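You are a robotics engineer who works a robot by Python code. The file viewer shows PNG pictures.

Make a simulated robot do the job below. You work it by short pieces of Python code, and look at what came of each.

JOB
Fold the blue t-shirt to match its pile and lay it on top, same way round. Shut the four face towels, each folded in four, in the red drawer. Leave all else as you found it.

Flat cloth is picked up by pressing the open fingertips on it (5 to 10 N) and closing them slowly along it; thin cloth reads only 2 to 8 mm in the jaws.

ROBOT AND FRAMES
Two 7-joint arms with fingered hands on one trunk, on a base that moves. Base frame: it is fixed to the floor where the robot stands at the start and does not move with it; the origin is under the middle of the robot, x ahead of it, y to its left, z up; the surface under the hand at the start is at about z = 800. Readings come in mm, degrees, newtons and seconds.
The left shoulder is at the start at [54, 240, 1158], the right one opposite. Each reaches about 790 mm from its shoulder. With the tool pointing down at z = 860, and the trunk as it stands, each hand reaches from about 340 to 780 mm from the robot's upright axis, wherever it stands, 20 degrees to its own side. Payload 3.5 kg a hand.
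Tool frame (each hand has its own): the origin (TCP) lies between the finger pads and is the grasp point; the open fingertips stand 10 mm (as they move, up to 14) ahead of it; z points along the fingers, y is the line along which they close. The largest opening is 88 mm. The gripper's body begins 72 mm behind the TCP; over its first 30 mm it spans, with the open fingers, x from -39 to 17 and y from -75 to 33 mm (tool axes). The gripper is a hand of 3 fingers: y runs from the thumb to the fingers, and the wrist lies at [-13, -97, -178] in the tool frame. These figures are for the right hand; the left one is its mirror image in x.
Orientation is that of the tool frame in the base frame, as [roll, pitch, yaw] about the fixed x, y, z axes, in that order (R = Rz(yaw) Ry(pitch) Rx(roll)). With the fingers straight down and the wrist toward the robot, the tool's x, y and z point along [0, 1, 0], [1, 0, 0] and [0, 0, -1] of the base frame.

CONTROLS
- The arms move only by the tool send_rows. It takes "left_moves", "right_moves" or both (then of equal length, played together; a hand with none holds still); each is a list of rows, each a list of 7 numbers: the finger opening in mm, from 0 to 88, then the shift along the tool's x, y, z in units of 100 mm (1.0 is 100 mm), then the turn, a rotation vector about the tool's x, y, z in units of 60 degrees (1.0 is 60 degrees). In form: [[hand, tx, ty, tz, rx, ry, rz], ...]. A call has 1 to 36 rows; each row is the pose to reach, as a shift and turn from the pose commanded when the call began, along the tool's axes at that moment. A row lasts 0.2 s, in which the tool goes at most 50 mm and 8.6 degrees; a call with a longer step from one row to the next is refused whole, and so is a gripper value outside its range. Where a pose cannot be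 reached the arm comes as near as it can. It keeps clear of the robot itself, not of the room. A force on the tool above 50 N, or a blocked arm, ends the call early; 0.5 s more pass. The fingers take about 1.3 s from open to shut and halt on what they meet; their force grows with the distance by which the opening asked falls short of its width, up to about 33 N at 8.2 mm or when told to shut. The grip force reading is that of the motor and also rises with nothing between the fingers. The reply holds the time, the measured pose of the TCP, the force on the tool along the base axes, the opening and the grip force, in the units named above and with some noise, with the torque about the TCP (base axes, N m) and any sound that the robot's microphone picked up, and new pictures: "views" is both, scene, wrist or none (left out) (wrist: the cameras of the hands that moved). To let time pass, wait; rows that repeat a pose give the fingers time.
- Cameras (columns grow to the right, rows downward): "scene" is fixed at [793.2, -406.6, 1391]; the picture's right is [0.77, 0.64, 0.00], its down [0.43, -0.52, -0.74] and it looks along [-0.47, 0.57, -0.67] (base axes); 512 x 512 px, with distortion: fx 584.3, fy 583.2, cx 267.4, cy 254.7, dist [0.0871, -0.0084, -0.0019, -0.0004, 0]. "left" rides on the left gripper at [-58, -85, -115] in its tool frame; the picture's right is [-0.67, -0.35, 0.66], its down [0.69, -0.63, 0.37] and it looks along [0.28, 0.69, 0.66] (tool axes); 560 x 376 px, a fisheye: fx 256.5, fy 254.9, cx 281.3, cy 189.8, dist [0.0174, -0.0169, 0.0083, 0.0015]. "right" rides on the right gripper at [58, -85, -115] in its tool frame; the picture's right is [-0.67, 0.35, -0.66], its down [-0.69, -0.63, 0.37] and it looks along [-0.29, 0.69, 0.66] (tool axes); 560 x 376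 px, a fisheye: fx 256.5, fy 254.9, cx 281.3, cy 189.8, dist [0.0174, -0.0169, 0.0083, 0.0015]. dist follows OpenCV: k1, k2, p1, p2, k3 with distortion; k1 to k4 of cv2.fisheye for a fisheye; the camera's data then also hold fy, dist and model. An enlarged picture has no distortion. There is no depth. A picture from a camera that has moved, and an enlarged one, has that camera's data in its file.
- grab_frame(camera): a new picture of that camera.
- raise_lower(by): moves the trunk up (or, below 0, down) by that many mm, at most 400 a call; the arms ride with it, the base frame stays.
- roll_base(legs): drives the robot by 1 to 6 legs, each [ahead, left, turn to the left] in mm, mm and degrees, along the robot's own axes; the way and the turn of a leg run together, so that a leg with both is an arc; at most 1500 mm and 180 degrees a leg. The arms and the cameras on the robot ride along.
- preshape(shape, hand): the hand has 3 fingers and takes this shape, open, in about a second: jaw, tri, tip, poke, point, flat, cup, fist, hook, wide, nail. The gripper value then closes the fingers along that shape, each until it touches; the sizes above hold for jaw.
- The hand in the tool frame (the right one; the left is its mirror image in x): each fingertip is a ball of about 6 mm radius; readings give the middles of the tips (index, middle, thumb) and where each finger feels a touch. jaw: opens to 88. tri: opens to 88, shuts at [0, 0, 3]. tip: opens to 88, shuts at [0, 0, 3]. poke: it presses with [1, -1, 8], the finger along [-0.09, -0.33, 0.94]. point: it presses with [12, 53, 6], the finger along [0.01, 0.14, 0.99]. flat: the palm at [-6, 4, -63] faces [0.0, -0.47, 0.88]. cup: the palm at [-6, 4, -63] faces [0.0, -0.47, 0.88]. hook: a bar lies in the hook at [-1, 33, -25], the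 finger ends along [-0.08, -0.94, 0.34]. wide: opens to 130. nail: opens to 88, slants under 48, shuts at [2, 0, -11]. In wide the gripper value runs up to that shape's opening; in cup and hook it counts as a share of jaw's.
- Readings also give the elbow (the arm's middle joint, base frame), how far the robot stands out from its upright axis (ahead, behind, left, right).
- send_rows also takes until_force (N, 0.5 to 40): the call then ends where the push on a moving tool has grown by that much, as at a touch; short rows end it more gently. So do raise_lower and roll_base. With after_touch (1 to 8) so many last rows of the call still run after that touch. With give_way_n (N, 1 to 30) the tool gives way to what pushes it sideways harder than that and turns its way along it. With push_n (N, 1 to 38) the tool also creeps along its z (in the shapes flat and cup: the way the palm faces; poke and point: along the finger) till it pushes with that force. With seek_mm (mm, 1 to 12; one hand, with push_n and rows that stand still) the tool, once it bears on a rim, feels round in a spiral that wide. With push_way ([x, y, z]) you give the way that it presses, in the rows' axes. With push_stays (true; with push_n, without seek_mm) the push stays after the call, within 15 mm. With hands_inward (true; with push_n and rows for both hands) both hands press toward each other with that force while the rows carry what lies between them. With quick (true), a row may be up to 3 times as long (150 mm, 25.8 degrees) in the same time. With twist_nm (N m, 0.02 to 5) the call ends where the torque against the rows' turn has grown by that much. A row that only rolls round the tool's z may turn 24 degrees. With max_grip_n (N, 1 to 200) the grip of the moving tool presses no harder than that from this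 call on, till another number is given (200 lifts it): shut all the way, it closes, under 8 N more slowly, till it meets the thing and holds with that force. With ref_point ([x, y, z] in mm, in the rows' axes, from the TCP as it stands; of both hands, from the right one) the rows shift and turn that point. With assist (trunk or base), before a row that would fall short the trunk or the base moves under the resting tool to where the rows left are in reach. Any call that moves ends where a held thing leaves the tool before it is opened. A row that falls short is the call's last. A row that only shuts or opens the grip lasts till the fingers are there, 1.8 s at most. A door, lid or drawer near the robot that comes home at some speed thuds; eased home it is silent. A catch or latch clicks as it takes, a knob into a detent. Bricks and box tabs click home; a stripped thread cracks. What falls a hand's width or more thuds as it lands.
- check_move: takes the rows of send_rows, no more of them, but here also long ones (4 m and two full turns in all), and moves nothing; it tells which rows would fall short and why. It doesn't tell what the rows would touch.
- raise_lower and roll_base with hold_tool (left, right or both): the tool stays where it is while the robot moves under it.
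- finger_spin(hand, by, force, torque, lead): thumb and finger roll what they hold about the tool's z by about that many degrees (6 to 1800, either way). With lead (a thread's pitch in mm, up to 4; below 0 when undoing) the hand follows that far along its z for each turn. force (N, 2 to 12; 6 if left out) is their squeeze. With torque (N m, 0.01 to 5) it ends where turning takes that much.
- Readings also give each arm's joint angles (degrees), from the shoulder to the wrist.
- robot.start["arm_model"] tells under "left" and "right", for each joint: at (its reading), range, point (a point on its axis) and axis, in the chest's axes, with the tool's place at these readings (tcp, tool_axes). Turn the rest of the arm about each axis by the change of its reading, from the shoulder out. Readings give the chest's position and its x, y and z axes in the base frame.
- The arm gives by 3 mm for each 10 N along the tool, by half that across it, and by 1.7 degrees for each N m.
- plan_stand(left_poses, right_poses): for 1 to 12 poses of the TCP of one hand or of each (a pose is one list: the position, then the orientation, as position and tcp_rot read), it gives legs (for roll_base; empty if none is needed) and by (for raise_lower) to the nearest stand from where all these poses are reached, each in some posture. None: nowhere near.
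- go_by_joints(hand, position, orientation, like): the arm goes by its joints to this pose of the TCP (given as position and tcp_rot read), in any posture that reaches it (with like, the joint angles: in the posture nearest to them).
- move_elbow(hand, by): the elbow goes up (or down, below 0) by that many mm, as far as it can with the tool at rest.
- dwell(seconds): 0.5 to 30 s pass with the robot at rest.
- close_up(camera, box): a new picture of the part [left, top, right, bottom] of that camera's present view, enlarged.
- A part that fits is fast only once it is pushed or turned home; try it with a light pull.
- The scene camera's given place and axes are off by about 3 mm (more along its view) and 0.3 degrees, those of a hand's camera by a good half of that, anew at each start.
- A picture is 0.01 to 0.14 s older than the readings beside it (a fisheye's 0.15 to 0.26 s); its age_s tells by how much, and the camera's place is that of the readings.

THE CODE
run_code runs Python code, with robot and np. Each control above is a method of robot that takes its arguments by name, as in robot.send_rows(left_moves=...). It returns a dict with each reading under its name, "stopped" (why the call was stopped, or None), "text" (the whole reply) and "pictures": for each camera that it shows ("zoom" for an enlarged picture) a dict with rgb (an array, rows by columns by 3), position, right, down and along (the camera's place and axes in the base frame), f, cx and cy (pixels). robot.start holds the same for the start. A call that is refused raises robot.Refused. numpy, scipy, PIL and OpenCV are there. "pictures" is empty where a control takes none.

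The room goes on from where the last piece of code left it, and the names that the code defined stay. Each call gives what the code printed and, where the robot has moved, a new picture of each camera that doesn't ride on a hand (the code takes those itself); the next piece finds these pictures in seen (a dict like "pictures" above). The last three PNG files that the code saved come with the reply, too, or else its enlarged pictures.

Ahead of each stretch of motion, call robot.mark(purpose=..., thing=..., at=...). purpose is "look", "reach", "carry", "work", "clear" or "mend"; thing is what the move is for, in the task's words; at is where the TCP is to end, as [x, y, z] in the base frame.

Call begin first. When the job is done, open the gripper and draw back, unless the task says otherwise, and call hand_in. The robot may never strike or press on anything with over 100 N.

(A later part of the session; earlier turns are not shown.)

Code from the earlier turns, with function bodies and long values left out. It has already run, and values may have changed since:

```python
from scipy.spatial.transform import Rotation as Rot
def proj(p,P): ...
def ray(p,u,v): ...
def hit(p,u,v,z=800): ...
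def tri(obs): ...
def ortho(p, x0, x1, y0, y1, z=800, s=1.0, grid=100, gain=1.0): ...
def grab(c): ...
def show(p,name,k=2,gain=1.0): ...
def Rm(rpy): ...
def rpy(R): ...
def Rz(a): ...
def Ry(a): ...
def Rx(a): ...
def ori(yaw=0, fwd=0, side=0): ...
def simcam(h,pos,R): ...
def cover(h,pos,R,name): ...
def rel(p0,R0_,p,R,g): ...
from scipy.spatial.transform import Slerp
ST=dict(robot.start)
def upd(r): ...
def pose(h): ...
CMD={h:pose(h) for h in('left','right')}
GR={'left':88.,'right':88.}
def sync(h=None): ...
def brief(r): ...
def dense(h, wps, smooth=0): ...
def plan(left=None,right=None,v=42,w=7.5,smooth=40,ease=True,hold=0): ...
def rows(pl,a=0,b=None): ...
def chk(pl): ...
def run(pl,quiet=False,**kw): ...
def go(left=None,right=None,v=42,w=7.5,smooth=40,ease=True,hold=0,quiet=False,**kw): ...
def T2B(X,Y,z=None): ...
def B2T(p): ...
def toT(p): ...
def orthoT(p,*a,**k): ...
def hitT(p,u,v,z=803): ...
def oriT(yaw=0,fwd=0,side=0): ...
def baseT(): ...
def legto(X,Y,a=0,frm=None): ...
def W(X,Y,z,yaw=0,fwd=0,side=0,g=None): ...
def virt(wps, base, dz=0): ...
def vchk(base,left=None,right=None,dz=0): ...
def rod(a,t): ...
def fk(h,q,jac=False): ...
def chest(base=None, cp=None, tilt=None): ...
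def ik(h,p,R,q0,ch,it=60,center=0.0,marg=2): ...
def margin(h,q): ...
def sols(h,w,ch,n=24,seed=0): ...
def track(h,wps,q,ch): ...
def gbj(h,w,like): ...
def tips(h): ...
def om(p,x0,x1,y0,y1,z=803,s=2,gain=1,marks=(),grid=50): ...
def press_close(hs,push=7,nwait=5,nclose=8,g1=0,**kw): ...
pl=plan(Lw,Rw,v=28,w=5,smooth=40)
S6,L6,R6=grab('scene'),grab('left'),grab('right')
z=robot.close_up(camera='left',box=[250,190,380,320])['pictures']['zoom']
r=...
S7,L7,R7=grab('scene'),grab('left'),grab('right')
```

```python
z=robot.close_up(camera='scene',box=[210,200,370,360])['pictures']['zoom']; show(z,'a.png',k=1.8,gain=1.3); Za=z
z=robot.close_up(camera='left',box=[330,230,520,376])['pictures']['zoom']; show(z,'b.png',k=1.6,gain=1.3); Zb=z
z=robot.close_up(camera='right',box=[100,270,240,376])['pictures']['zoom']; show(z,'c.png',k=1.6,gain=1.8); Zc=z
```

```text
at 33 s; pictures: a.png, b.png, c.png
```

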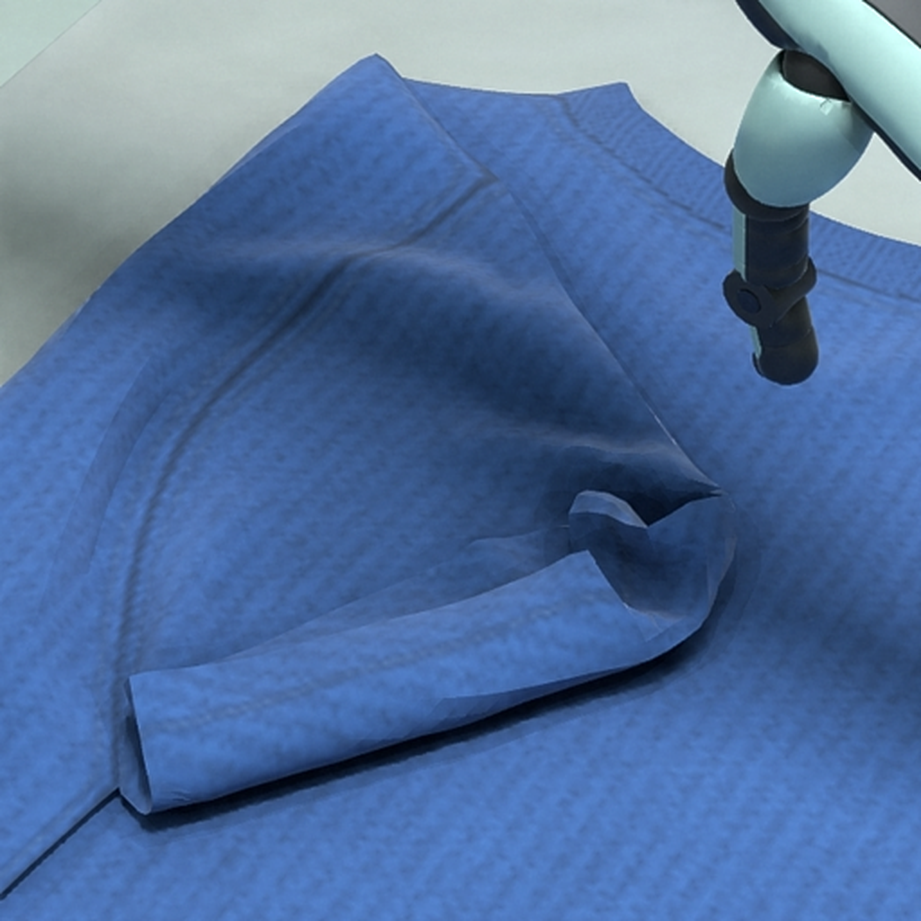

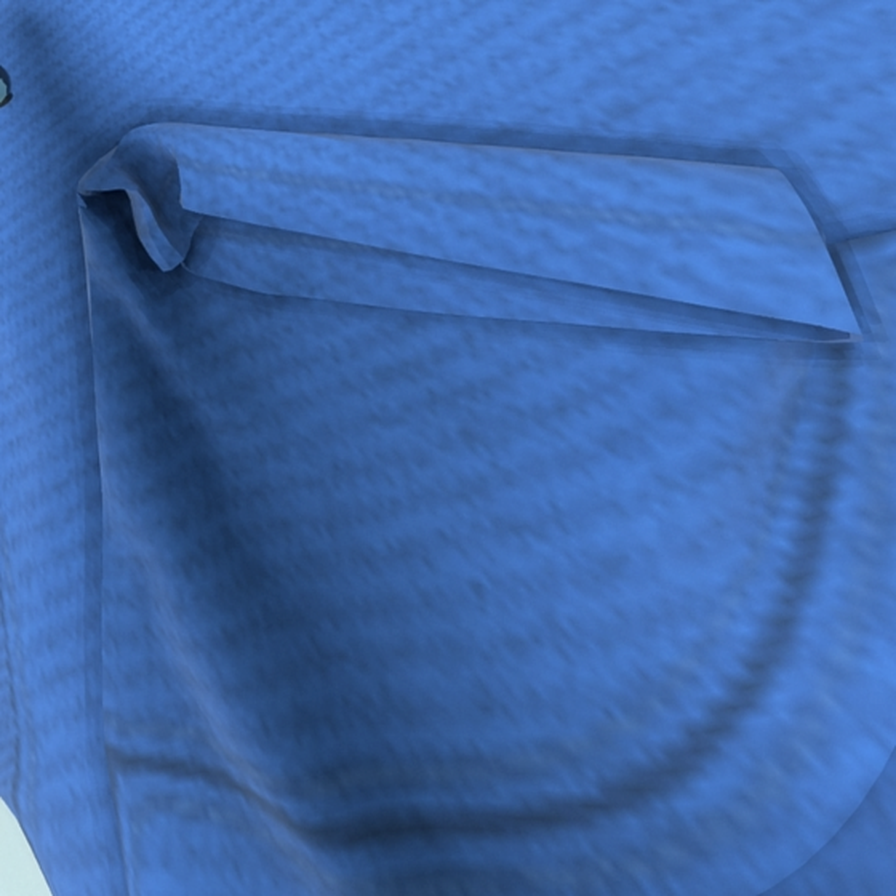

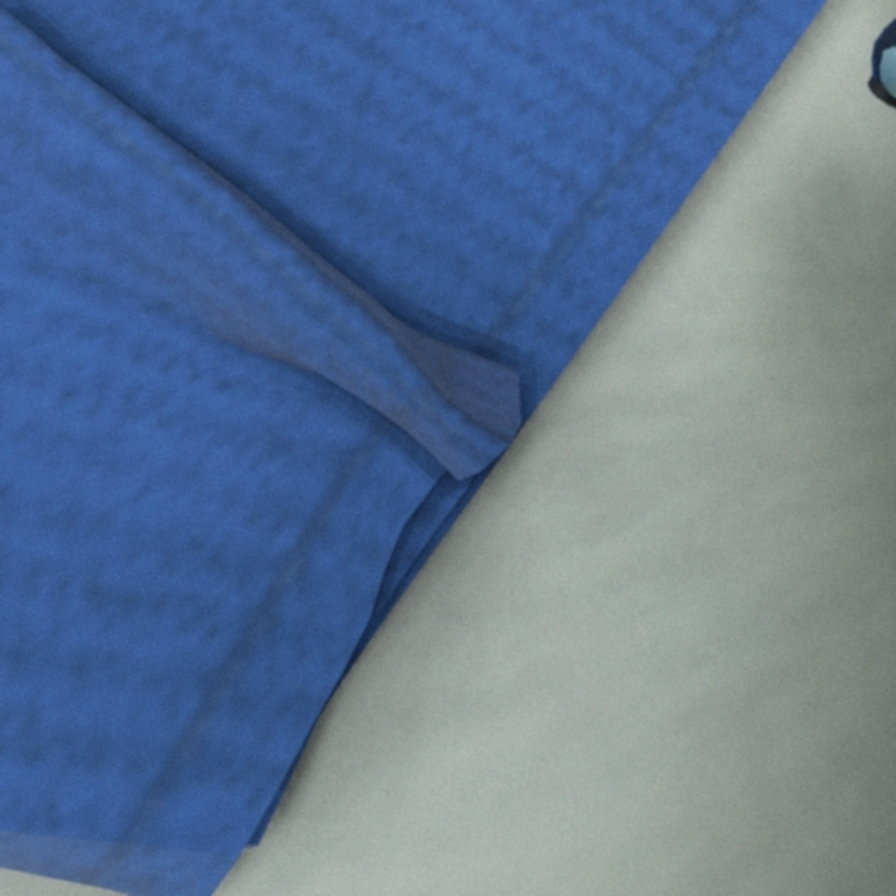

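```python
def triT(obs):
    X,e=tri(obs); return np.round(B2T(X),1),e
for n,a,b in (('corner',(130,677),(860,338)),('tip',(718,492),(80,195)),('edge',(590,552),(183,208)),('cuff fold',(150,812),(778,170)),('armpit',(120,790),(835,242)),('curl',(580,495),(172,270))):
    print(n,triT([(Za,a[0]/1.8,a[1]/1.8),(Zb,b[0]/1.6,b[1]/1.6)]))
print('hem',[hitT(Zc,u/1.6,v/1.6,z) for u,v,z in ((520,372,808),(465,478,820),(255,845,803),(215,895,808))])
Lw=[W(470,-25,850,45,0,g=56),W(440,-20,821,45,0,g=56),W(490,-45,819,45),W(550,-75,820,45),W(565,-80,860,35)]
Rw=[W(400,-514,850,0,0,g=4),W(368,-514,819,0,0,g=0),W(405,-514,817),W(455,-514,818),W(480,-514,860)]
print(chk(plan(Lw,Rw,v=25)))
```

```text
corner (array([ 432.3, -102.9,  830.6]), [1.7, 1.7])
tip (array([515.7,  16.1, 832. ]), [1.4, 1.4])
edge (array([497.4, -12.4, 826.7]), [1.9, 1.9])
cuff fold (array([ 451.6, -123.5,  817.7]), [1.8, 1.8])
armpit (array([ 439.5, -118.7,  812.6]), [2.1, 2.1])
curl (array([485.4,   3.6, 825.1]), [2.1, 2.1])
hem [array([ 412.2, -518.3,  808. ]), array([ 398.1, -518.1,  820. ]), array([ 346.7, -530.4,  803. ]), array([ 342.8, -528.1,  808. ])]
every row is in reach
at 33 s; pictures: scene
```

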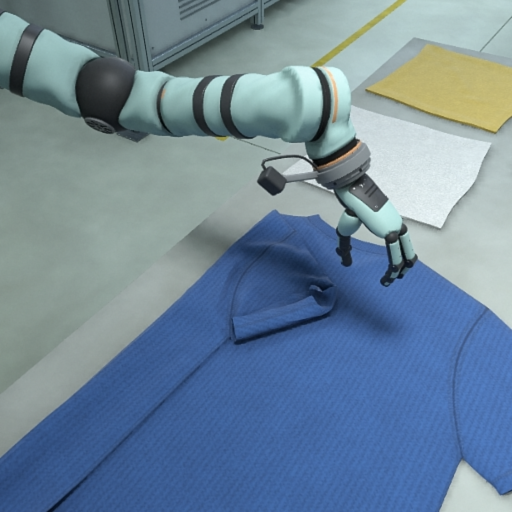

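```python
sync()
robot.mark(purpose='work',thing='the blue t-shirt, near sleeve and hem corner stroked flat',at=T2B(565,-57,820).tolist())
Lw=[W(445,-24,862,45,0,g=64),W(425,-24,822,45,0,g=64),W(490,-37,820,45),W(565,-57,819,45),W(580,-57,880,30)]
Rw=[W(385,-513,862,0,0,g=4),W(365,-513,820,0,0,g=0),W(405,-513,818),W(455,-513,818),W(490,-513,880)]
r=go(Lw,Rw,v=26,smooth=10); sync()
S8,L8,R8=grab('scene'),grab('left'),grab('right')
om(S8,200,900,-600,300,s=1.1,grid=100).save('a.png')
z=robot.close_up(camera='scene',box=[210,200,390,380])['pictures']['zoom']; show(z,'b.png',k=1.6,gain=1.3)
show(R8,'c.png',gain=1.6)
```

```text
t=37.0 stop=None
 L p=[583.4, 9.1, 879.6] rot=[179.9, 0.1, 126.5] F=[0.3, -0.1, 0.4] open=64.8 gf=0.1
 R p=[545.0, -454.5, 879.7] rot=[-180.0, 0.2, 96.3] F=[0.5, 1.4, 0.0] open=0.0 gf=32.3
 left joints allow a turn about the tool's z of: [70.0, -40.0]
 right joints allow a turn about the tool's z of: [100.0, -110.0]
at 37 s; pictures: scene, a.png, b.png, c.png
```

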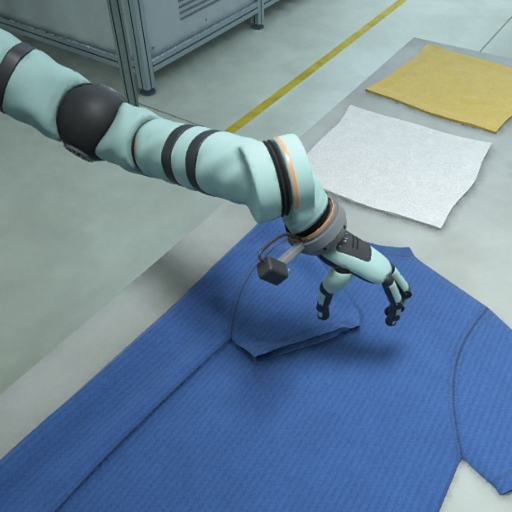

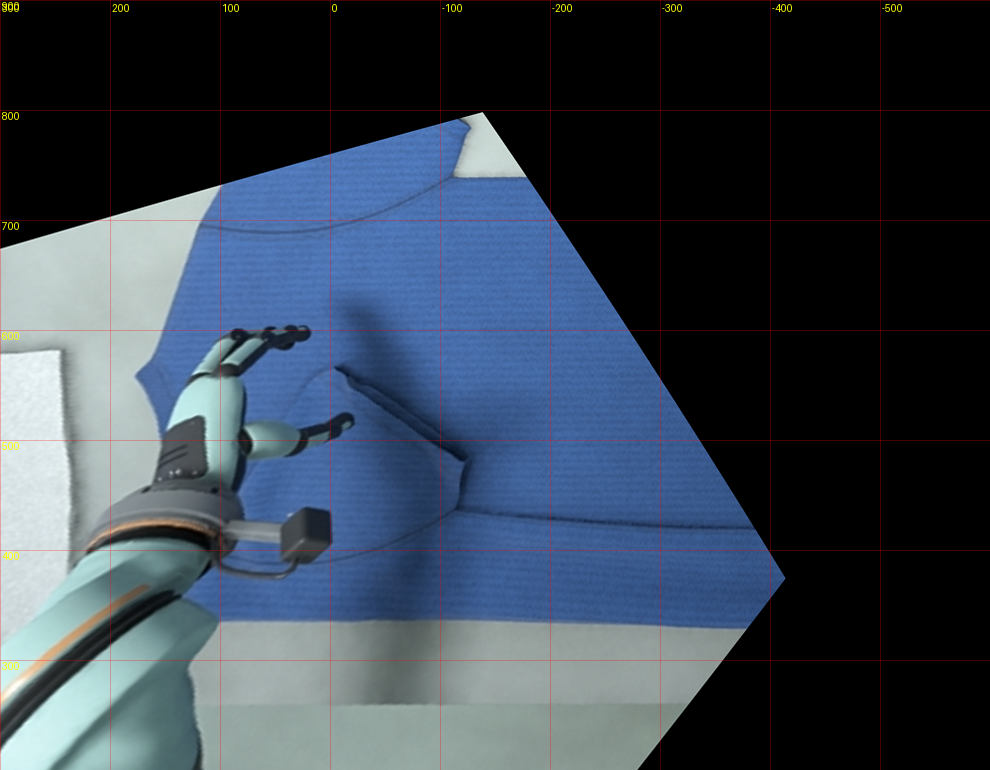

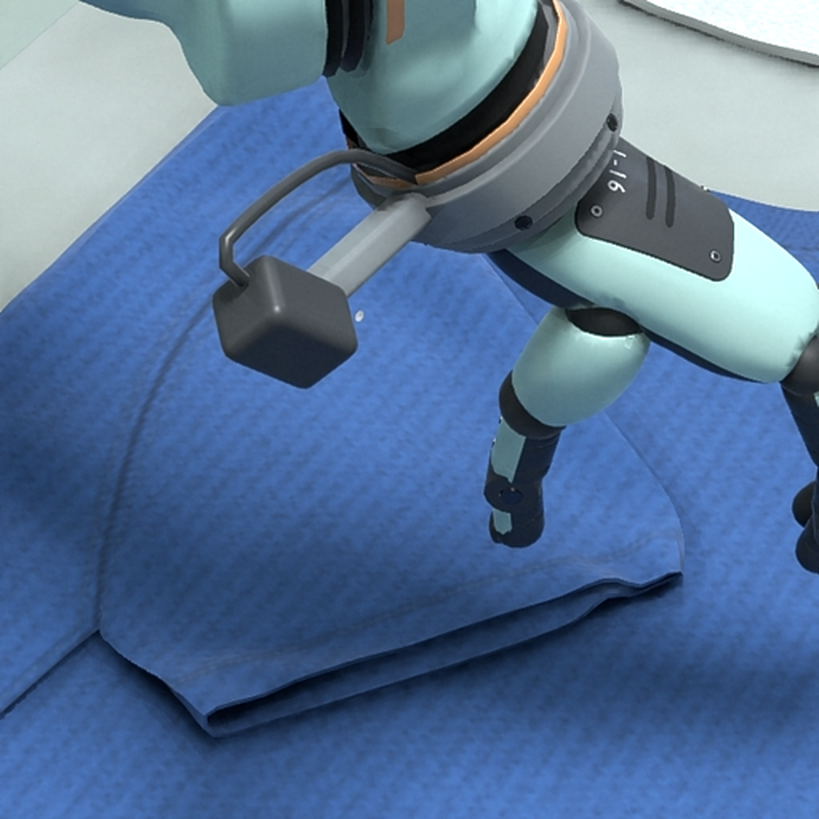

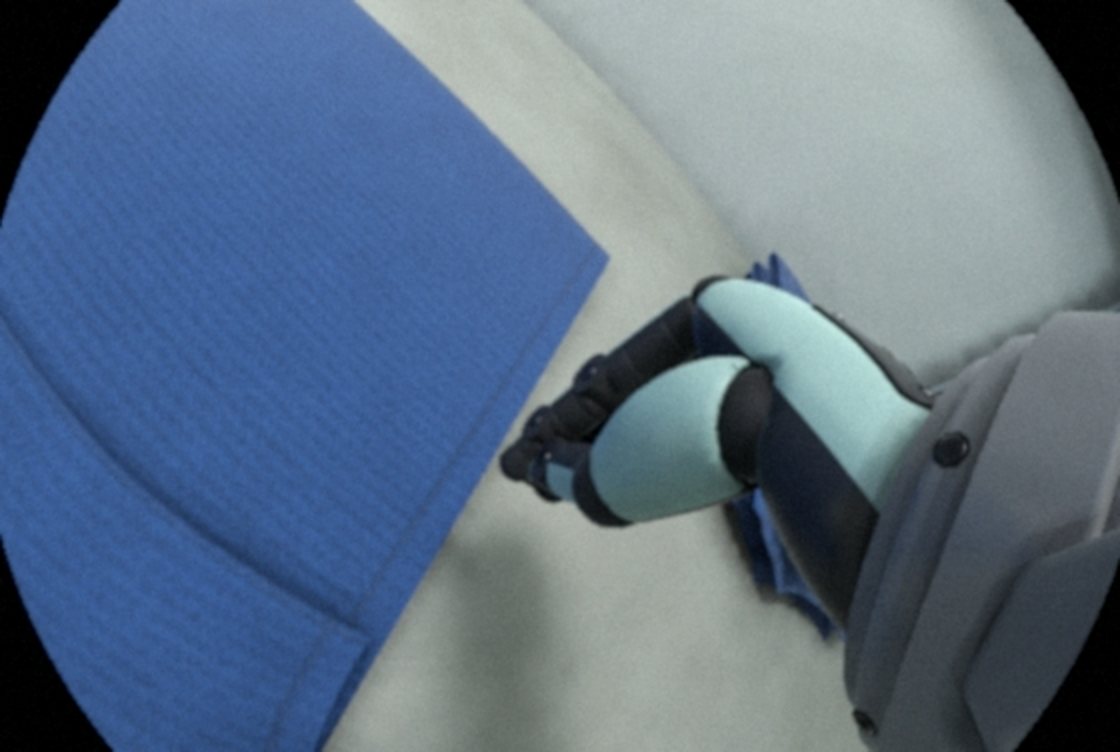

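```python
def state():
    C=np.array(ST['chest position']); x,y,a=ST['robot x, y, heading']; A=np.array(ST['chest axes']).T
    print('base',baseT(),'chest local',Rz(-a)@(C-[x,y,0]),'tilt',round(float(np.degrees(np.arccos(A[2,2]))),1),'travel',ST['trunk travel left (down, up)'],'out',ST['stands out'])
    for h in('left','right'): print(' ',h,'T',B2T(ST[h+'_position']),'elbow',B2T(ST[h+'_elbow']),ST[h+'_joint angles'])
robot.mark(purpose='reach',thing='the blue t-shirt, far sleeve and hem corner',at=T2B(830,-5,812).tolist())
r=upd(robot.raise_lower(by=-150,hold_tool='both')); brief(r); sync(); state()
```

```text
t=41.1 stop=the arm was blocked (left forearm on something outside, ahead, 0.80 m up); the commanded pose is now the measured one
 L p=[582.6, 11.6, 897.6] rot=[179.5, 0.3, 126.7] F=[0.7, -1.1, 1.3] open=64.8 gf=0.1
 R p=[543.7, -455.3, 881.5] rot=[179.9, 0.2, 96.2] F=[0.4, -0.6, 0.4] open=0.0 gf=33.1
 the left forearm leant on something, up to 55 N
 hardest press of base, trunk or arm so far: 55 N
 stops so far: 1
 stopped: the arm was blocked (left forearm on something outside, ahead, 0.80 m up); the commanded pose is now the measured one
base [-101.3 -400.3    0.1] chest local [ 77.8  -1.1 996. ] tilt 20.3 travel [-89.0, 365.0] out [740.0, 240.0, 390.0, 440.0]
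  left T [580.2 -54.4 897.6] elbow [290.7 -72.4 866. ] [74.0, 31.4, 9.7, 86.6, 58.3, -142.3, 80.6]
  right T [ 488.7 -513.9  881.5] elbow [ 300.9 -769.   936. ] [84.1, 48.2, -38.0, 112.5, 96.1, -130.9, 111.4]
at 41 s; hardest press of base, trunk or arm so far: 55 N; pictures: scene
```

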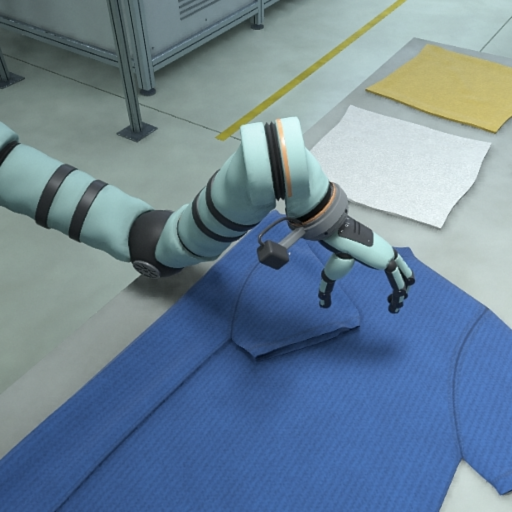

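```python
robot.mark(purpose='mend',thing='the left elbow, lifted off the table',at=ST['left_position'])
r=upd(robot.move_elbow(hand='left',by=200)); brief(r); sync(); state()
```

```text
t=42.9 stop=None
 L p=[582.8, 11.7, 897.6] rot=[179.5, 0.3, 126.7] F=[0.4, -0.3, -0.8] open=64.8 gf=0.1
 R p=[544.5, -454.7, 880.2] rot=[-180.0, 0.2, 96.2] F=[-1.1, -1.1, 1.1] open=0.0 gf=32.9
 hardest press of base, trunk or arm so far: 55 N
 stops so far: 1
base [-101.4 -400.2    0.2] chest local [ 78.4  -1.1 995.8] tilt 20.3 travel [-89.0, 365.0] out [740.0, 240.0, 520.0, 440.0]
  left T [580.4 -54.4 897.6] elbow [ 234.1   49.8 1065. ] [107.8, 76.6, -77.9, 88.2, 94.4, -91.0, 96.5]
  right T [ 489.5 -513.4  880.2] elbow [ 301.9 -769.1  935. ] [84.0, 48.1, -37.9, 112.4, 96.0, -130.9, 111.3]
at 43 s; hardest press of base, trunk or arm so far: 55 N; pictures: scene
```

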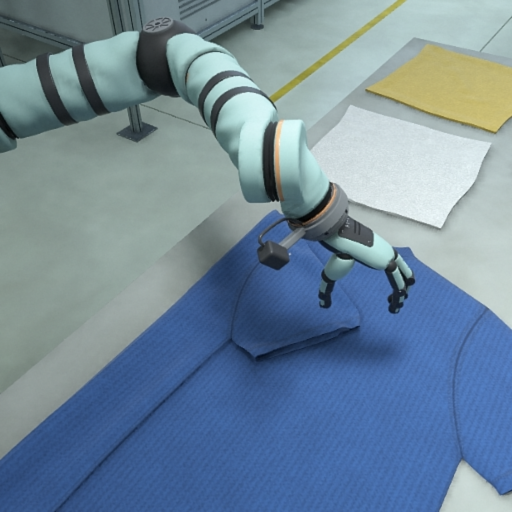

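```python
def simq(h,L,q,ch,center=0.0):
    out=[]
    for w in L:
        q,e,el=ik(h,w[0],w[1],q,ch,it=14 if center else 30,center=center); out.append((q,e,el))
    return out
def lin(ws,n=12):
    o=[]
    for a,b in zip(ws[:-1],ws[1:]):
        sl=Slerp([0,1],Rot.from_matrix([a[1],b[1]]))
        for f in np.linspace(0,1,n+1)[1:]: o.append((np.array(a[0])*(1-f)+np.array(b[0])*f,sl(f).as_matrix()))
    return o
ch0=chest((-101.4,-400.3,0.1),(14,1162),7.3)
tests=[('left',[21.2,106.7,18.6,103.1,141.3,-139.6,124.1],[([262.6,112.7,1201.3],Rm([-170,.2,151.9])),W(296,-8,865)],[4.8,22.7,25.0,125.1,68.7,-112.5,32.2]),
('left',[4.8,22.7,25.0,125.1,68.7,-112.5,32.2],[W(296,-8,865),W(298,-5,810),W(163,-5,827)],[-21.7,14.2,31.7,138.6,70.1,-97.9,15.7]),
('left',[-21.7,14.2,31.7,138.6,70.1,-97.9,15.7],[W(163,-5,827),W(200,-5,888),W(262,-5,940),W(339,-5,955,0,-8),W(430,-5,920,0,-16),W(503,-5,824,0,-20)],[51.7,35.9,-6.5,51.5,65.2,-96.3,25.8]),
('right',[57,42.5,-50.9,110.5,65.3,-105.7,100.5],[W(420,-512,900),W(422,-512,810),W(287,-512,825),W(345,-512,874,0,-28),W(386,-512,825,0,-45)],[60.9,28.7,-47.6,72.5,105,-122.5,88.6])]
for h,q0,ws,q1 in tests:
    print(h,'true',np.array(q1),(ch0[1]@fk(h,q1)[2][3]+ch0[0])[2].round())
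    for c in (0,0.3,1):
        o=simq(h,lin(ws),q0,ch0,c)[-1]; print('   ',c,o[0],o[2][2].round())
```

```text
left true [   4.8   22.7   25.   125.1   68.7 -112.5   32.2] 884.0
    0 [  15.5    3.2   39.2  126.3   64.3 -128.1   19.5] 864.0
    0.3 [ -2.4  40.9  15.4 125.2  69.  -95.7  40.7] 934.0
    1 [ -6.9  63.1   4.8 124.9  66.5 -75.1  51. ] 1023.0
left true [-21.7  14.2  31.7 138.6  70.1 -97.9  15.7] 897.0
    0 [-22.5  13.3  32.  138.9  69.9 -97.4  15.1] 898.0
    0.3 [-26.2  20.   28.5 138.6  68.2 -90.4  18.4] 917.0
    1 [-29.8  27.5  25.1 138.4  66.  -82.9  22.3] 942.0
left true [ 51.7  35.9  -6.5  51.5  65.2 -96.3  25.8] 1014.0
    0 [ 50.9  36.3  -6.3  51.8  65.2 -96.1  26.1] 1012.0
    0.3 [ 53.1  44.1 -24.4  52.   77.8 -88.4  29.2] 1036.0
    1 [ 55.2  47.7 -34.1  52.2  83.8 -83.8  30.1] 1050.0
right true [  60.9   28.7  -47.6   72.5  105.  -122.5   88.6] 1022.0
    0 [  61.    28.2  -48.1   71.7  104.7 -122.    87.6] 1021.0
    0.3 [  67.1   32.7  -60.5   71.8  109.4 -110.8   84.5] 1052.0
    1 [  72.1   35.1  -70.    72.   113.  -102.8   82. ] 1076.0
at 43 s; hardest press of base, trunk or arm so far: 55 N; pictures: none, as the robot has not moved
```

```python
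def elbows(pl,ch=None,q0=None):
    ch=chest() if ch is None else ch; out={}
    for h,L in pl.items():
        o=simq(h,L,ST[h+'_joint angles'] if q0 is None else q0[h],ch)
        E=np.array([B2T(x[2]) for x in o]); over=E[:,0]>170
        Wz=min((ch[1]@fk(h,x[0])[2][5]+ch[0])[2] for x in o)
        out[h]=dict(zmin=round(float(E[over,2].min())) if over.any() else None,last=E[-1].round(),err=round(max(x[1] for x in o)),marg=round(min(margin(h,x[0]) for x in o)),wrist=round(Wz),q=o[-1][0].round())
    return out
def go(left=None,right=None,v=42,w=7.5,smooth=40,ease=True,hold=0,quiet=False,zel=905,dry=False,**kw):
    pl=plan(left,right,v,w,smooth,ease,hold)
    t=chk(pl); E=elbows(pl)
    if dry: print(t,len(next(iter(pl.values()))),'rows'); [print(' ',h,e) for h,e in E.items()]; return pl
    if not t.startswith('every row is in reach') and 'assist' not in kw: raise RuntimeError('NOT MOVED: '+t)
    for h,e in E.items():
        if e['zmin'] is not None and e['zmin']<zel: raise RuntimeError(f'NOT MOVED: {h} elbow low {e}')
    r=run(pl,quiet,**kw)
    if not r['stopped']:
        for h in pl:
            if np.linalg.norm(ST[h+'_ft_force'])<3.5: sync(h)
    return r
def simpath(h,ws,q,ch,name=''):
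    e=elbows({h:lin(ws,6)},ch,{h:q})[h]; print(name,h,e); return e['q']
L9=grab('left'); om(L9,550,1000,-300,250,z=804,s=1.8).save('a.png')
for by in (-270,-330):
    b=(45,by,0); ch=chest(b); d=T2B(b[0]+101.4,b[1]+400.2,0)
    qL=simpath('left',[(CMD['left'][0]+d,CMD['left'][1]),W(835,-5,870),W(835,-5,811),W(795,-5,885),W(730,-5,940),W(630,-5,955,0,15)],ST['left_joint angles'],ch,by)
    qR=simpath('right',[(CMD['right'][0]+d,CMD['right'][1]),W(702,-510,870),W(702,-510,811),W(670,-510,850),W(630,-510,875,0,25)],ST['right_joint angles'],ch,by)
    simpath('left',[W(630,-5,955,0,15),W(530,-5,920,0,25),W(445,-5,830,0,35)],qL,ch,' same')
    simpath('right',[W(630,-510,875,0,25),W(570,-510,830,0,40)],qR,ch,' same')
    ch=chest((-80,by,0))
    simpath('left',[W(630,-5,955,0,15),W(530,-5,920,0,25),W(445,-5,830,0,35),W(380,-5,822)],qL,ch,' back')
    simpath('right',[W(630,-510,875,0,25),W(570,-510,830,0,40)],qR,ch,' back')
    ch=chest(b,(14,1162),7.3)
    simpath('left',[W(630,-5,955,0,15),W(530,-5,920,0,25),W(445,-5,830,0,35),W(380,-5,822)],qL,ch,' up')
    simpath('right',[W(630,-510,875,0,25),W(570,-510,830,0,40)],qR,ch,' up')
```

```text
-270 left {'zmin': 994, 'last': array([ 305.,  227., 1081.]), 'err': 0, 'marg': 20, 'wrist': 989, 'q': array([106.,  94., -68., 124.,  85., -77.,  87.])}
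-270 right {'zmin': 858, 'last': array([ 331., -735.,  858.]), 'err': 0, 'marg': 12, 'wrist': 989, 'q': array([  48.,   59.,  -12.,  132.,   58., -101.,   83.])}
 same left {'zmin': 1052, 'last': array([ 190.,  259., 1063.]), 'err': 83, 'marg': 2, 'wrist': 864, 'q': array([-64., 107.,  37., 142., -35., -59., 155.])}
 same right {'zmin': 710, 'last': array([ 206., -636.,  710.]), 'err': 17, 'marg': 2, 'wrist': 896, 'q': array([ 20.,  26.,   0., 142.,  23., -77.,  47.])}
 back left {'zmin': 1057, 'last': array([ 131.,  238., 1071.]), 'err': 91, 'marg': 2, 'wrist': 903, 'q': array([-64., 119.,  54., 142., 162.,  62., -81.])}
 back right {'zmin': 807, 'last': array([ 188., -711.,  807.]), 'err': 0, 'marg': 24, 'wrist': 904, 'q': array([ 42.,  51., -18., 120.,  21., -71.,  73.])}
 up left {'zmin': 1080, 'last': array([ 133.,  249., 1044.]), 'err': 0, 'marg': 2, 'wrist': 920, 'q': array([  8.,  71., -37., 142.,  39., -82.,  94.])}
 up right {'zmin': 934, 'last': array([ 147., -688.,  918.]), 'err': 0, 'marg': 33, 'wrist': 904, 'q': array([ 11.,  39., -29., 111., -20., -48.,  84.])}
-330 left {'zmin': 992, 'last': array([ 263.,  182., 1083.]), 'err': 0, 'marg': 23, 'wrist': 989, 'q': array([100., 103., -66., 121.,  87., -66.,  73.])}
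-330 right {'zmin': 865, 'last': array([ 376., -762.,  865.]), 'err': 0, 'marg': 12, 'wrist': 989, 'q': array([  60.,   54.,  -26.,  132.,   58., -112.,   95.])}
 same left {'zmin': 1086, 'last': array([  48.,  171., 1015.]), 'err': 79, 'marg': 2, 'wrist': 885, 'q': array([ 124.,  145., -145.,  142.,  112.,   18.,  -47.])}
 same right {'zmin': 692, 'last': array([ 192., -482.,  695.]), 'err': 12, 'marg': 2, 'wrist': 898, 'q': array([ 22., -15.,  -0., 142.,   9., -76.,  12.])}
 back left {'zmin': 1058, 'last': array([ 103.,  111., 1198.]), 'err': 0, 'marg': 2, 'wrist': 920, 'q': array([ 15., 139., -14., 138.,  63., -28.,  97.])}
 back right {'zmin': 825, 'last': array([ 229., -753.,  825.]), 'err': 0, 'marg': 24, 'wrist': 904, 'q': array([ 52.,  50., -32., 120.,  19., -81.,  87.])}
 up left {'zmin': 1115, 'last': array([ 178.,  203., 1183.]), 'err': 0, 'marg': 4, 'wrist': 920, 'q': array([ 46.,  96., -87., 140.,  21., -57., 114.])}
 up right {'zmin': 943, 'last': array([ 213., -752.,  943.]), 'err': 0, 'marg': 33, 'wrist': 904, 'q': array([ 25.,  44., -50., 111., -18., -68., 104.])}
at 43 s; hardest press of base, trunk or arm so far: 55 N; pictures: a.png
```

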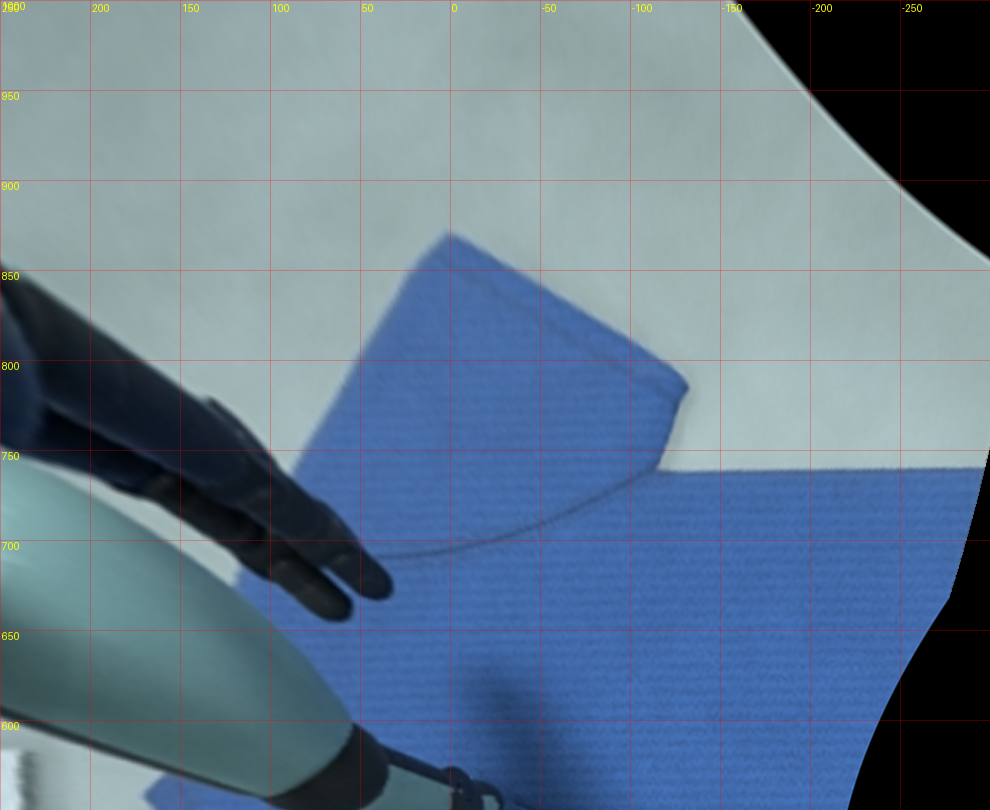

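```python
robot.mark(purpose='reach',thing='the blue t-shirt, far sleeve and hem corner',at=T2B(830,-5,812).tolist())
r=upd(robot.move_elbow(hand='right',by=100)); sync()
r=upd(robot.roll_base(legs=[legto(40,-335,0)])); brief(r); sync(); state()
pl=go([W(829,-5,862,g=40)],[W(702,-508,862,g=40)],dry=True)
```

```text
t=45.9 stop=None
 L p=[716.0, 93.2, 895.4] rot=[179.7, 0.2, 126.6] F=[0.3, -0.2, -0.3] open=64.8 gf=0.1
 R p=[677.1, -373.1, 878.8] rot=[-179.8, 0.2, 96.1] F=[0.5, 0.7, 0.1] open=0.0 gf=33.4
 hardest press of base, trunk or arm so far: 55 N
 stops so far: 1
base [  34.5 -337.1    0.4] chest local [ 83.8   2.5 995.6] tilt 20.4 travel [-89.0, 365.0] out [740.0, 250.0, 520.0, 460.0]
  left T [721.9  11.5 895.4] elbow [ 374.5  115.4 1064. ] [107.6, 76.6, -77.7, 88.1, 94.4, -91.1, 96.4]
  right T [ 630.5 -447.4  878.8] elbow [ 431.3 -728.5 1032. ] [102.9, 61.1, -64.9, 113.2, 94.7, -104.1, 108.7]
every row is in reach 6 rows
  left {'zmin': 1016, 'last': array([ 447.,   36., 1016.]), 'err': 0, 'marg': 42, 'wrist': 1040, 'q': array([102.,  55., -68.,  44., 100., -69.,  32.])}
  right {'zmin': 1005, 'last': array([ 426., -743., 1005.]), 'err': 0, 'marg': 33, 'wrist': 1040, 'q': array([ 95.,  62., -61.,  98.,  88., -92.,  86.])}
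at 46 s; hardest press of base, trunk or arm so far: 55 N; pictures: scene
```

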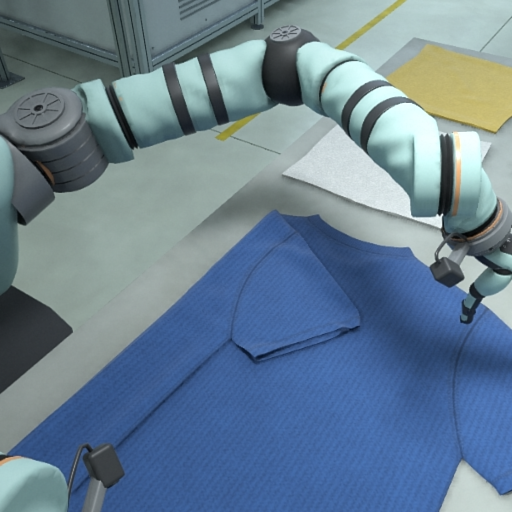

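```python
r=go([W(829,-5,850,g=40)],[W(702,-508,850,g=40)],v=36); state()
L10,R10=grab('left'),grab('right')
om(L10,700,950,-200,100,z=804,s=2.5,marks=tips('left')).save('a.png')
om(R10,580,830,-600,-300,z=804,s=2.5,gain=1.5,marks=tips('right')).save('b.png')
```

```text
t=48.3 stop=None
 L p=[824.1, 88.1, 851.5] rot=[-179.9, -0.1, 96.5] F=[0.8, 0.6, -0.4] open=40.1 gf=0.0
 R p=[754.3, -424.9, 850.9] rot=[179.9, 0.0, 96.7] F=[-0.3, 0.0, 0.2] open=38.4 gf=0.1
 left joints allow a turn about the tool's z of: [20.0, -50.0]
 right joints allow a turn about the tool's z of: [100.0, -120.0]
 hardest press of base, trunk or arm so far: 55 N
 stops so far: 1
base [  34.3 -337.1    0.4] chest local [ 83.    1.7 995.8] tilt 20.4 travel [-89.0, 365.0] out [850.0, 250.0, 430.0, 480.0]
  left T [828.8  -5.8 851.5] elbow [ 441.3   39.3 1012. ] [100.9, 55.0, -66.9, 45.4, 98.5, -68.5, 33.2]
  right T [ 701.4 -507.6  850.9] elbow [ 421.3 -745.5 1002. ] [94.5, 62.5, -60.9, 98.7, 86.4, -90.7, 86.5]
at 48 s; hardest press of base, trunk or arm so far: 55 N; pictures: scene, a.png, b.png
```

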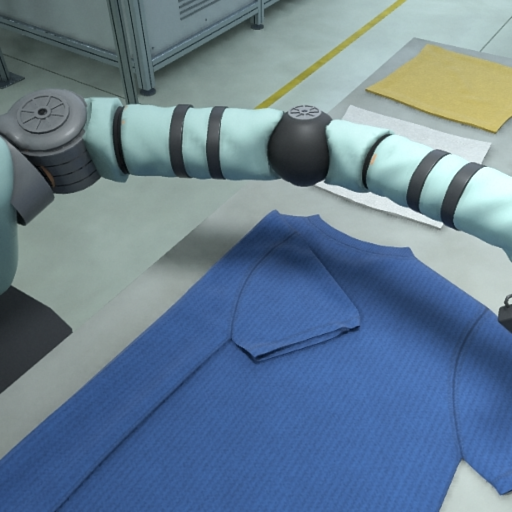

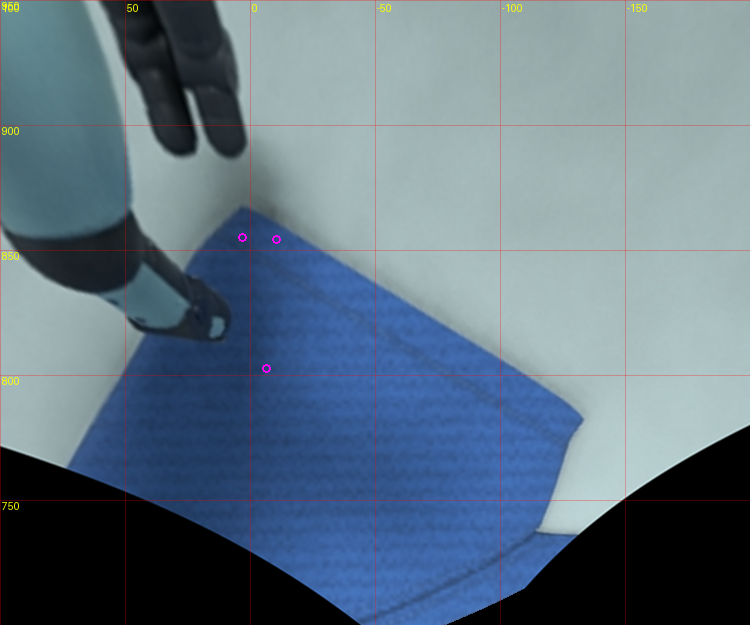

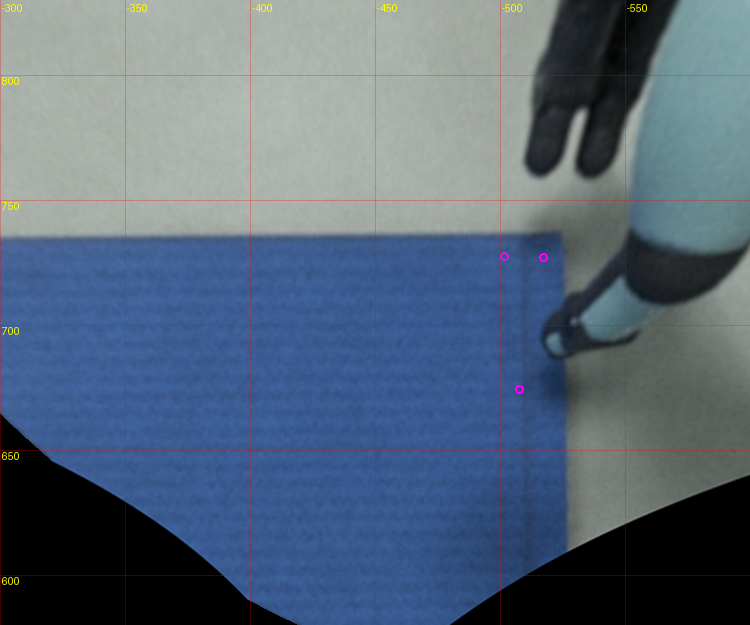

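```python
def press_close(hs,push=7,nwait=4,nclose=8,g1=0,still=None,**kw):
    # still: 'thumb' or 'fingers' stays where it is (per hand by dict)
    mv={}
    for h in hs:
        s=still.get(h) if isinstance(still,dict) else still
        k={'thumb':-1,'fingers':1,None:0}[s]; g0=GR[h]
        L=[[g0,0,0,0,0,0,0]]*nwait
        for g in list(np.linspace(g0,g1,nclose+1)[1:])+[g1]: L=L+[[float(g),0,k*(g0-max(g,4))/200,0,0,0,0]]
        mv[h+'_moves']=L
    r=upd(robot.send_rows(**mv,push_n=push,**kw)); brief(r)
    for h in hs:
        sync(h); GR[h]=g1
        CMD[h]=(CMD[h][0]-np.array([0,0,0.3*max(ST[h+'_ft_force'][2],0)]),CMD[h][1])
    return r
r=go([W(829,-1,818)],[W(705,-508,818)],quiet=True)
r=press_close(['left','right'],still='thumb')
L11,R11=grab('left'),grab('right'); state()
show(L11,'a.png');show(R11,'b.png',gain=1.5)
```

```text
t=52.1 stop=None
 L p=[804.9, 89.8, 810.7] rot=[179.5, 0.0, 96.4] F=[0.4, 0.9, 8.5] open=2.2 gf=33.1
 R p=[739.8, -427.2, 809.9] rot=[179.6, -0.2, 96.2] F=[1.6, 1.1, 7.1] open=6.2 gf=33.5
 left joints allow a turn about the tool's z of: [30.0, -70.0]
 right joints allow a turn about the tool's z of: [100.0, -130.0]
 hardest press of base, trunk or arm so far: 55 N
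 stops so far: 1
base [  34.3 -337.1    0.4] chest local [ 80.4   1.5 996.1] tilt 20.2 travel [-89.0, 365.0] out [810.0, 250.0, 460.0, 480.0]
  left T [809.9  -1.9 810.7] elbow [426.1  65.2 992. ] [94.7, 59.2, -67.1, 55.4, 93.9, -63.1, 37.8]
  right T [ 686.7 -508.2  809.9] elbow [ 415.4 -752.9  981. ] [89.3, 62.6, -61.9, 102.5, 80.1, -87.8, 89.9]
at 52 s; hardest press of base, trunk or arm so far: 55 N; pictures: scene, a.png, b.png
```

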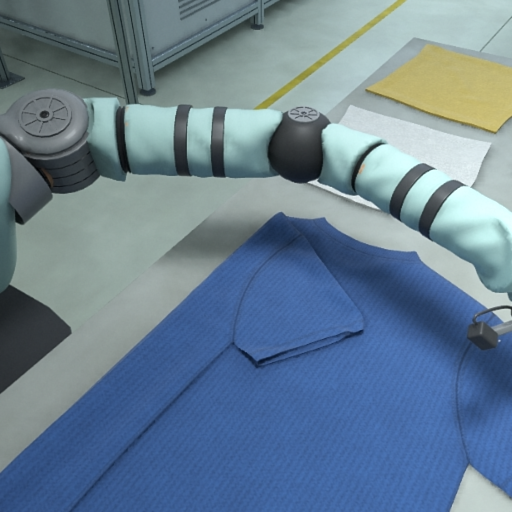

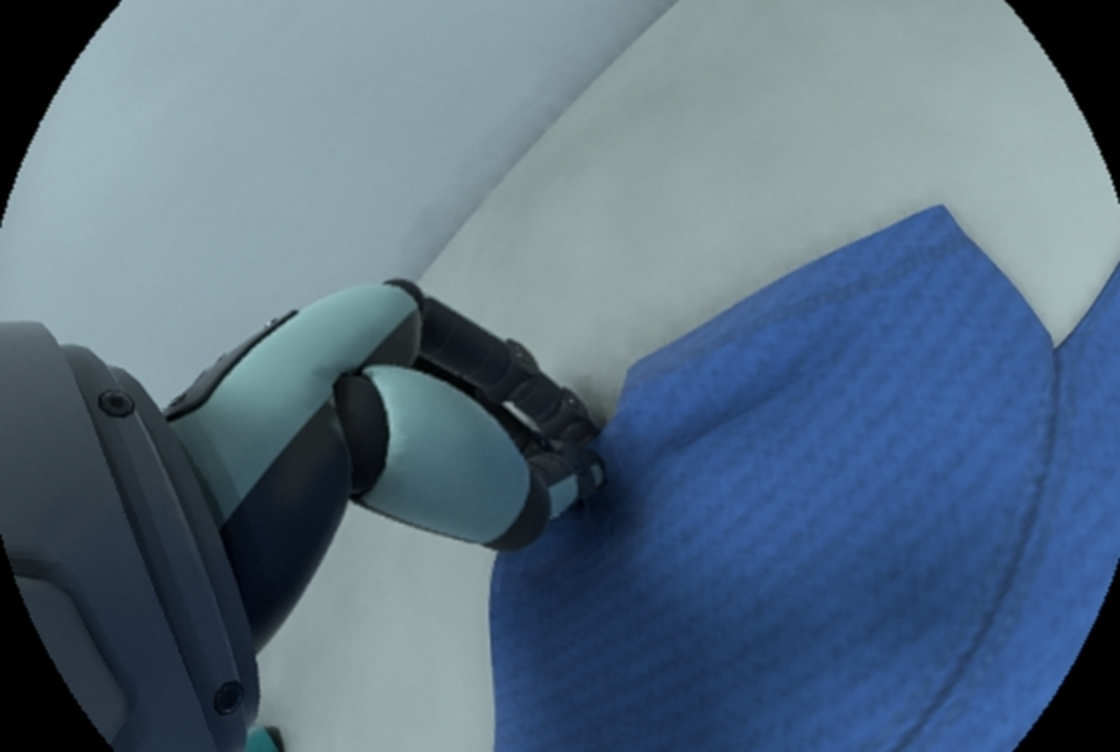

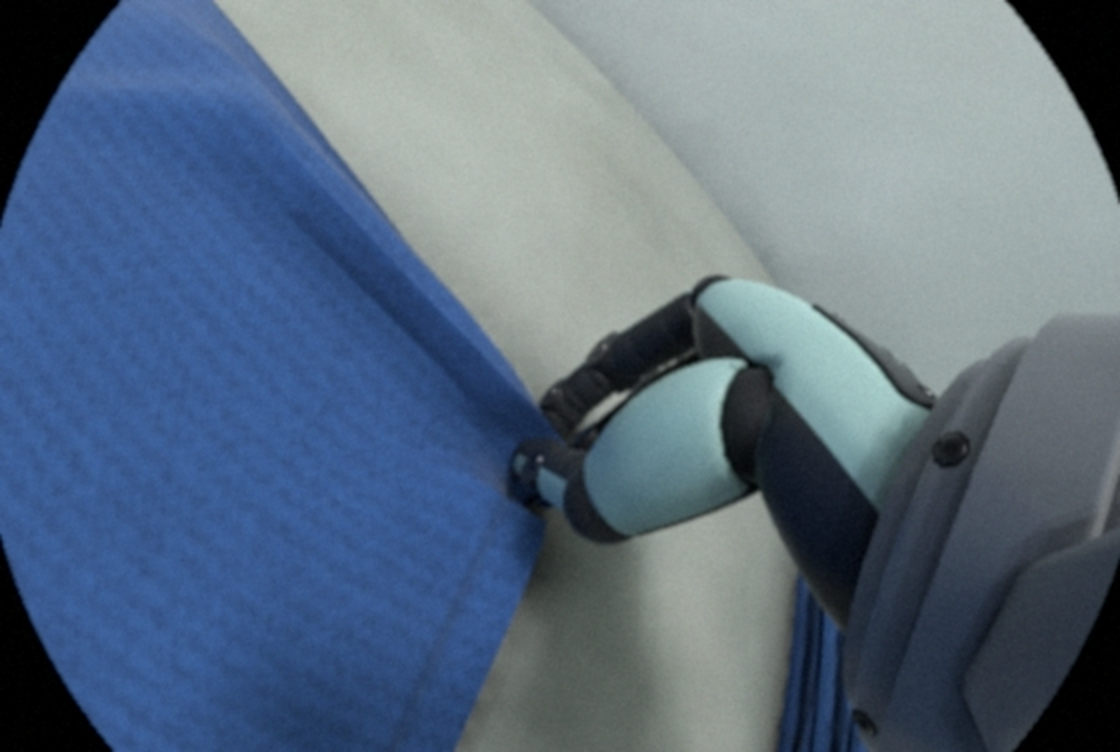

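```python
robot.mark(purpose='work',thing='the blue t-shirt, far side folded in',at=T2B(456,-5,828).tolist())
Lw=[W(805,-2,835),W(775,-3,890,0,4),W(715,-5,940,0,9),W(638,-5,955,0,14)]
Rw=[W(684,-508,822),W(675,-509,838,0,6),W(655,-509,858,0,14),W(628,-509,874,0,24)]
r=go(Lw,Rw,v=28,w=5); state()
ch=chest(None,(17,1162),7.3)
for h in('left','right'):
    q=np.array(ST[h+'_joint angles'])
    for f in np.linspace(0,1,9)[1:]:
        c=chest(None,(80+(17-80)*f,996+(1162-996)*f),20.3-13*f); q,e,el=ik(h,*CMD[h],q,c)
    print(h,q,e,B2T(el))
    simpath(h,[W(638,-5,955,0,14),W(545,-5,920,0,22),W(485,-5,865,0,28),W(456,-5,828,0,28),W(380,-30,822)] if h=='left' else [W(628,-509,874,0,24),W(580,-509,830,0,40),W(540,-509,820)],q,ch)
S12,L12,R12=grab('scene'),grab('left'),grab('right')
show(L12,'a.png');show(R12,'b.png',gain=1.5)
```

```text
t=54.9 stop=None
 L p=[635.1, 68.1, 954.5] rot=[166.3, 0.0, 96.5] F=[1.0, 0.2, 0.0] open=0.0 gf=32.6
 R p=[682.4, -433.7, 872.8] rot=[156.3, 0.1, 96.6] F=[1.0, -1.2, 0.6] open=4.6 gf=33.3
 left joints allow a turn about the tool's z of: [110.0, -70.0]
 right joints allow a turn about the tool's z of: [30.0, -310.0]
 hardest press of base, trunk or arm so far: 55 N
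 stops so far: 1
base [  34.3 -337.1    0.4] chest local [ 81.8   2.  995.9] tilt 20.3 travel [-89.0, 365.0] out [630.0, 250.0, 580.0, 520.0]
  left T [638.7  -4.2 954.5] elbow [ 266.6  175.9 1075. ] [94.9, 99.7, -59.5, 116.2, 89.6, -68.5, 69.8]
  right T [ 628.9 -508.2  872.8] elbow [ 376.5 -794.7  994. ] [85.2, 73.5, -58.6, 131.7, 59.7, -95.8, 112.1]
left [ 70.1  78.9 -72.6 101.6  56.5 -48.2  76.8] 0.005694205156495706 [ 266.7  156.2 1176.3]
 left {'zmin': 1142, 'last': array([ 170.,  196., 1155.]), 'err': 0, 'marg': 4, 'wrist': 940, 'q': array([ 37.,  91., -73., 140.,  28., -63., 109.])}
right [ 62.8  54.7 -74.9 105.4  25.5 -72.6 112.1] 0.004889063679050808 [ 331.5 -759.  1080.6]
 right {'zmin': 1016, 'last': array([ 324., -769., 1082.]), 'err': 0, 'marg': 30, 'wrist': 904, 'q': array([ 62.,  57., -76., 111.,  52., -78., 105.])}
at 55 s; hardest press of base, trunk or arm so far: 55 N; pictures: scene, a.png, b.png
```

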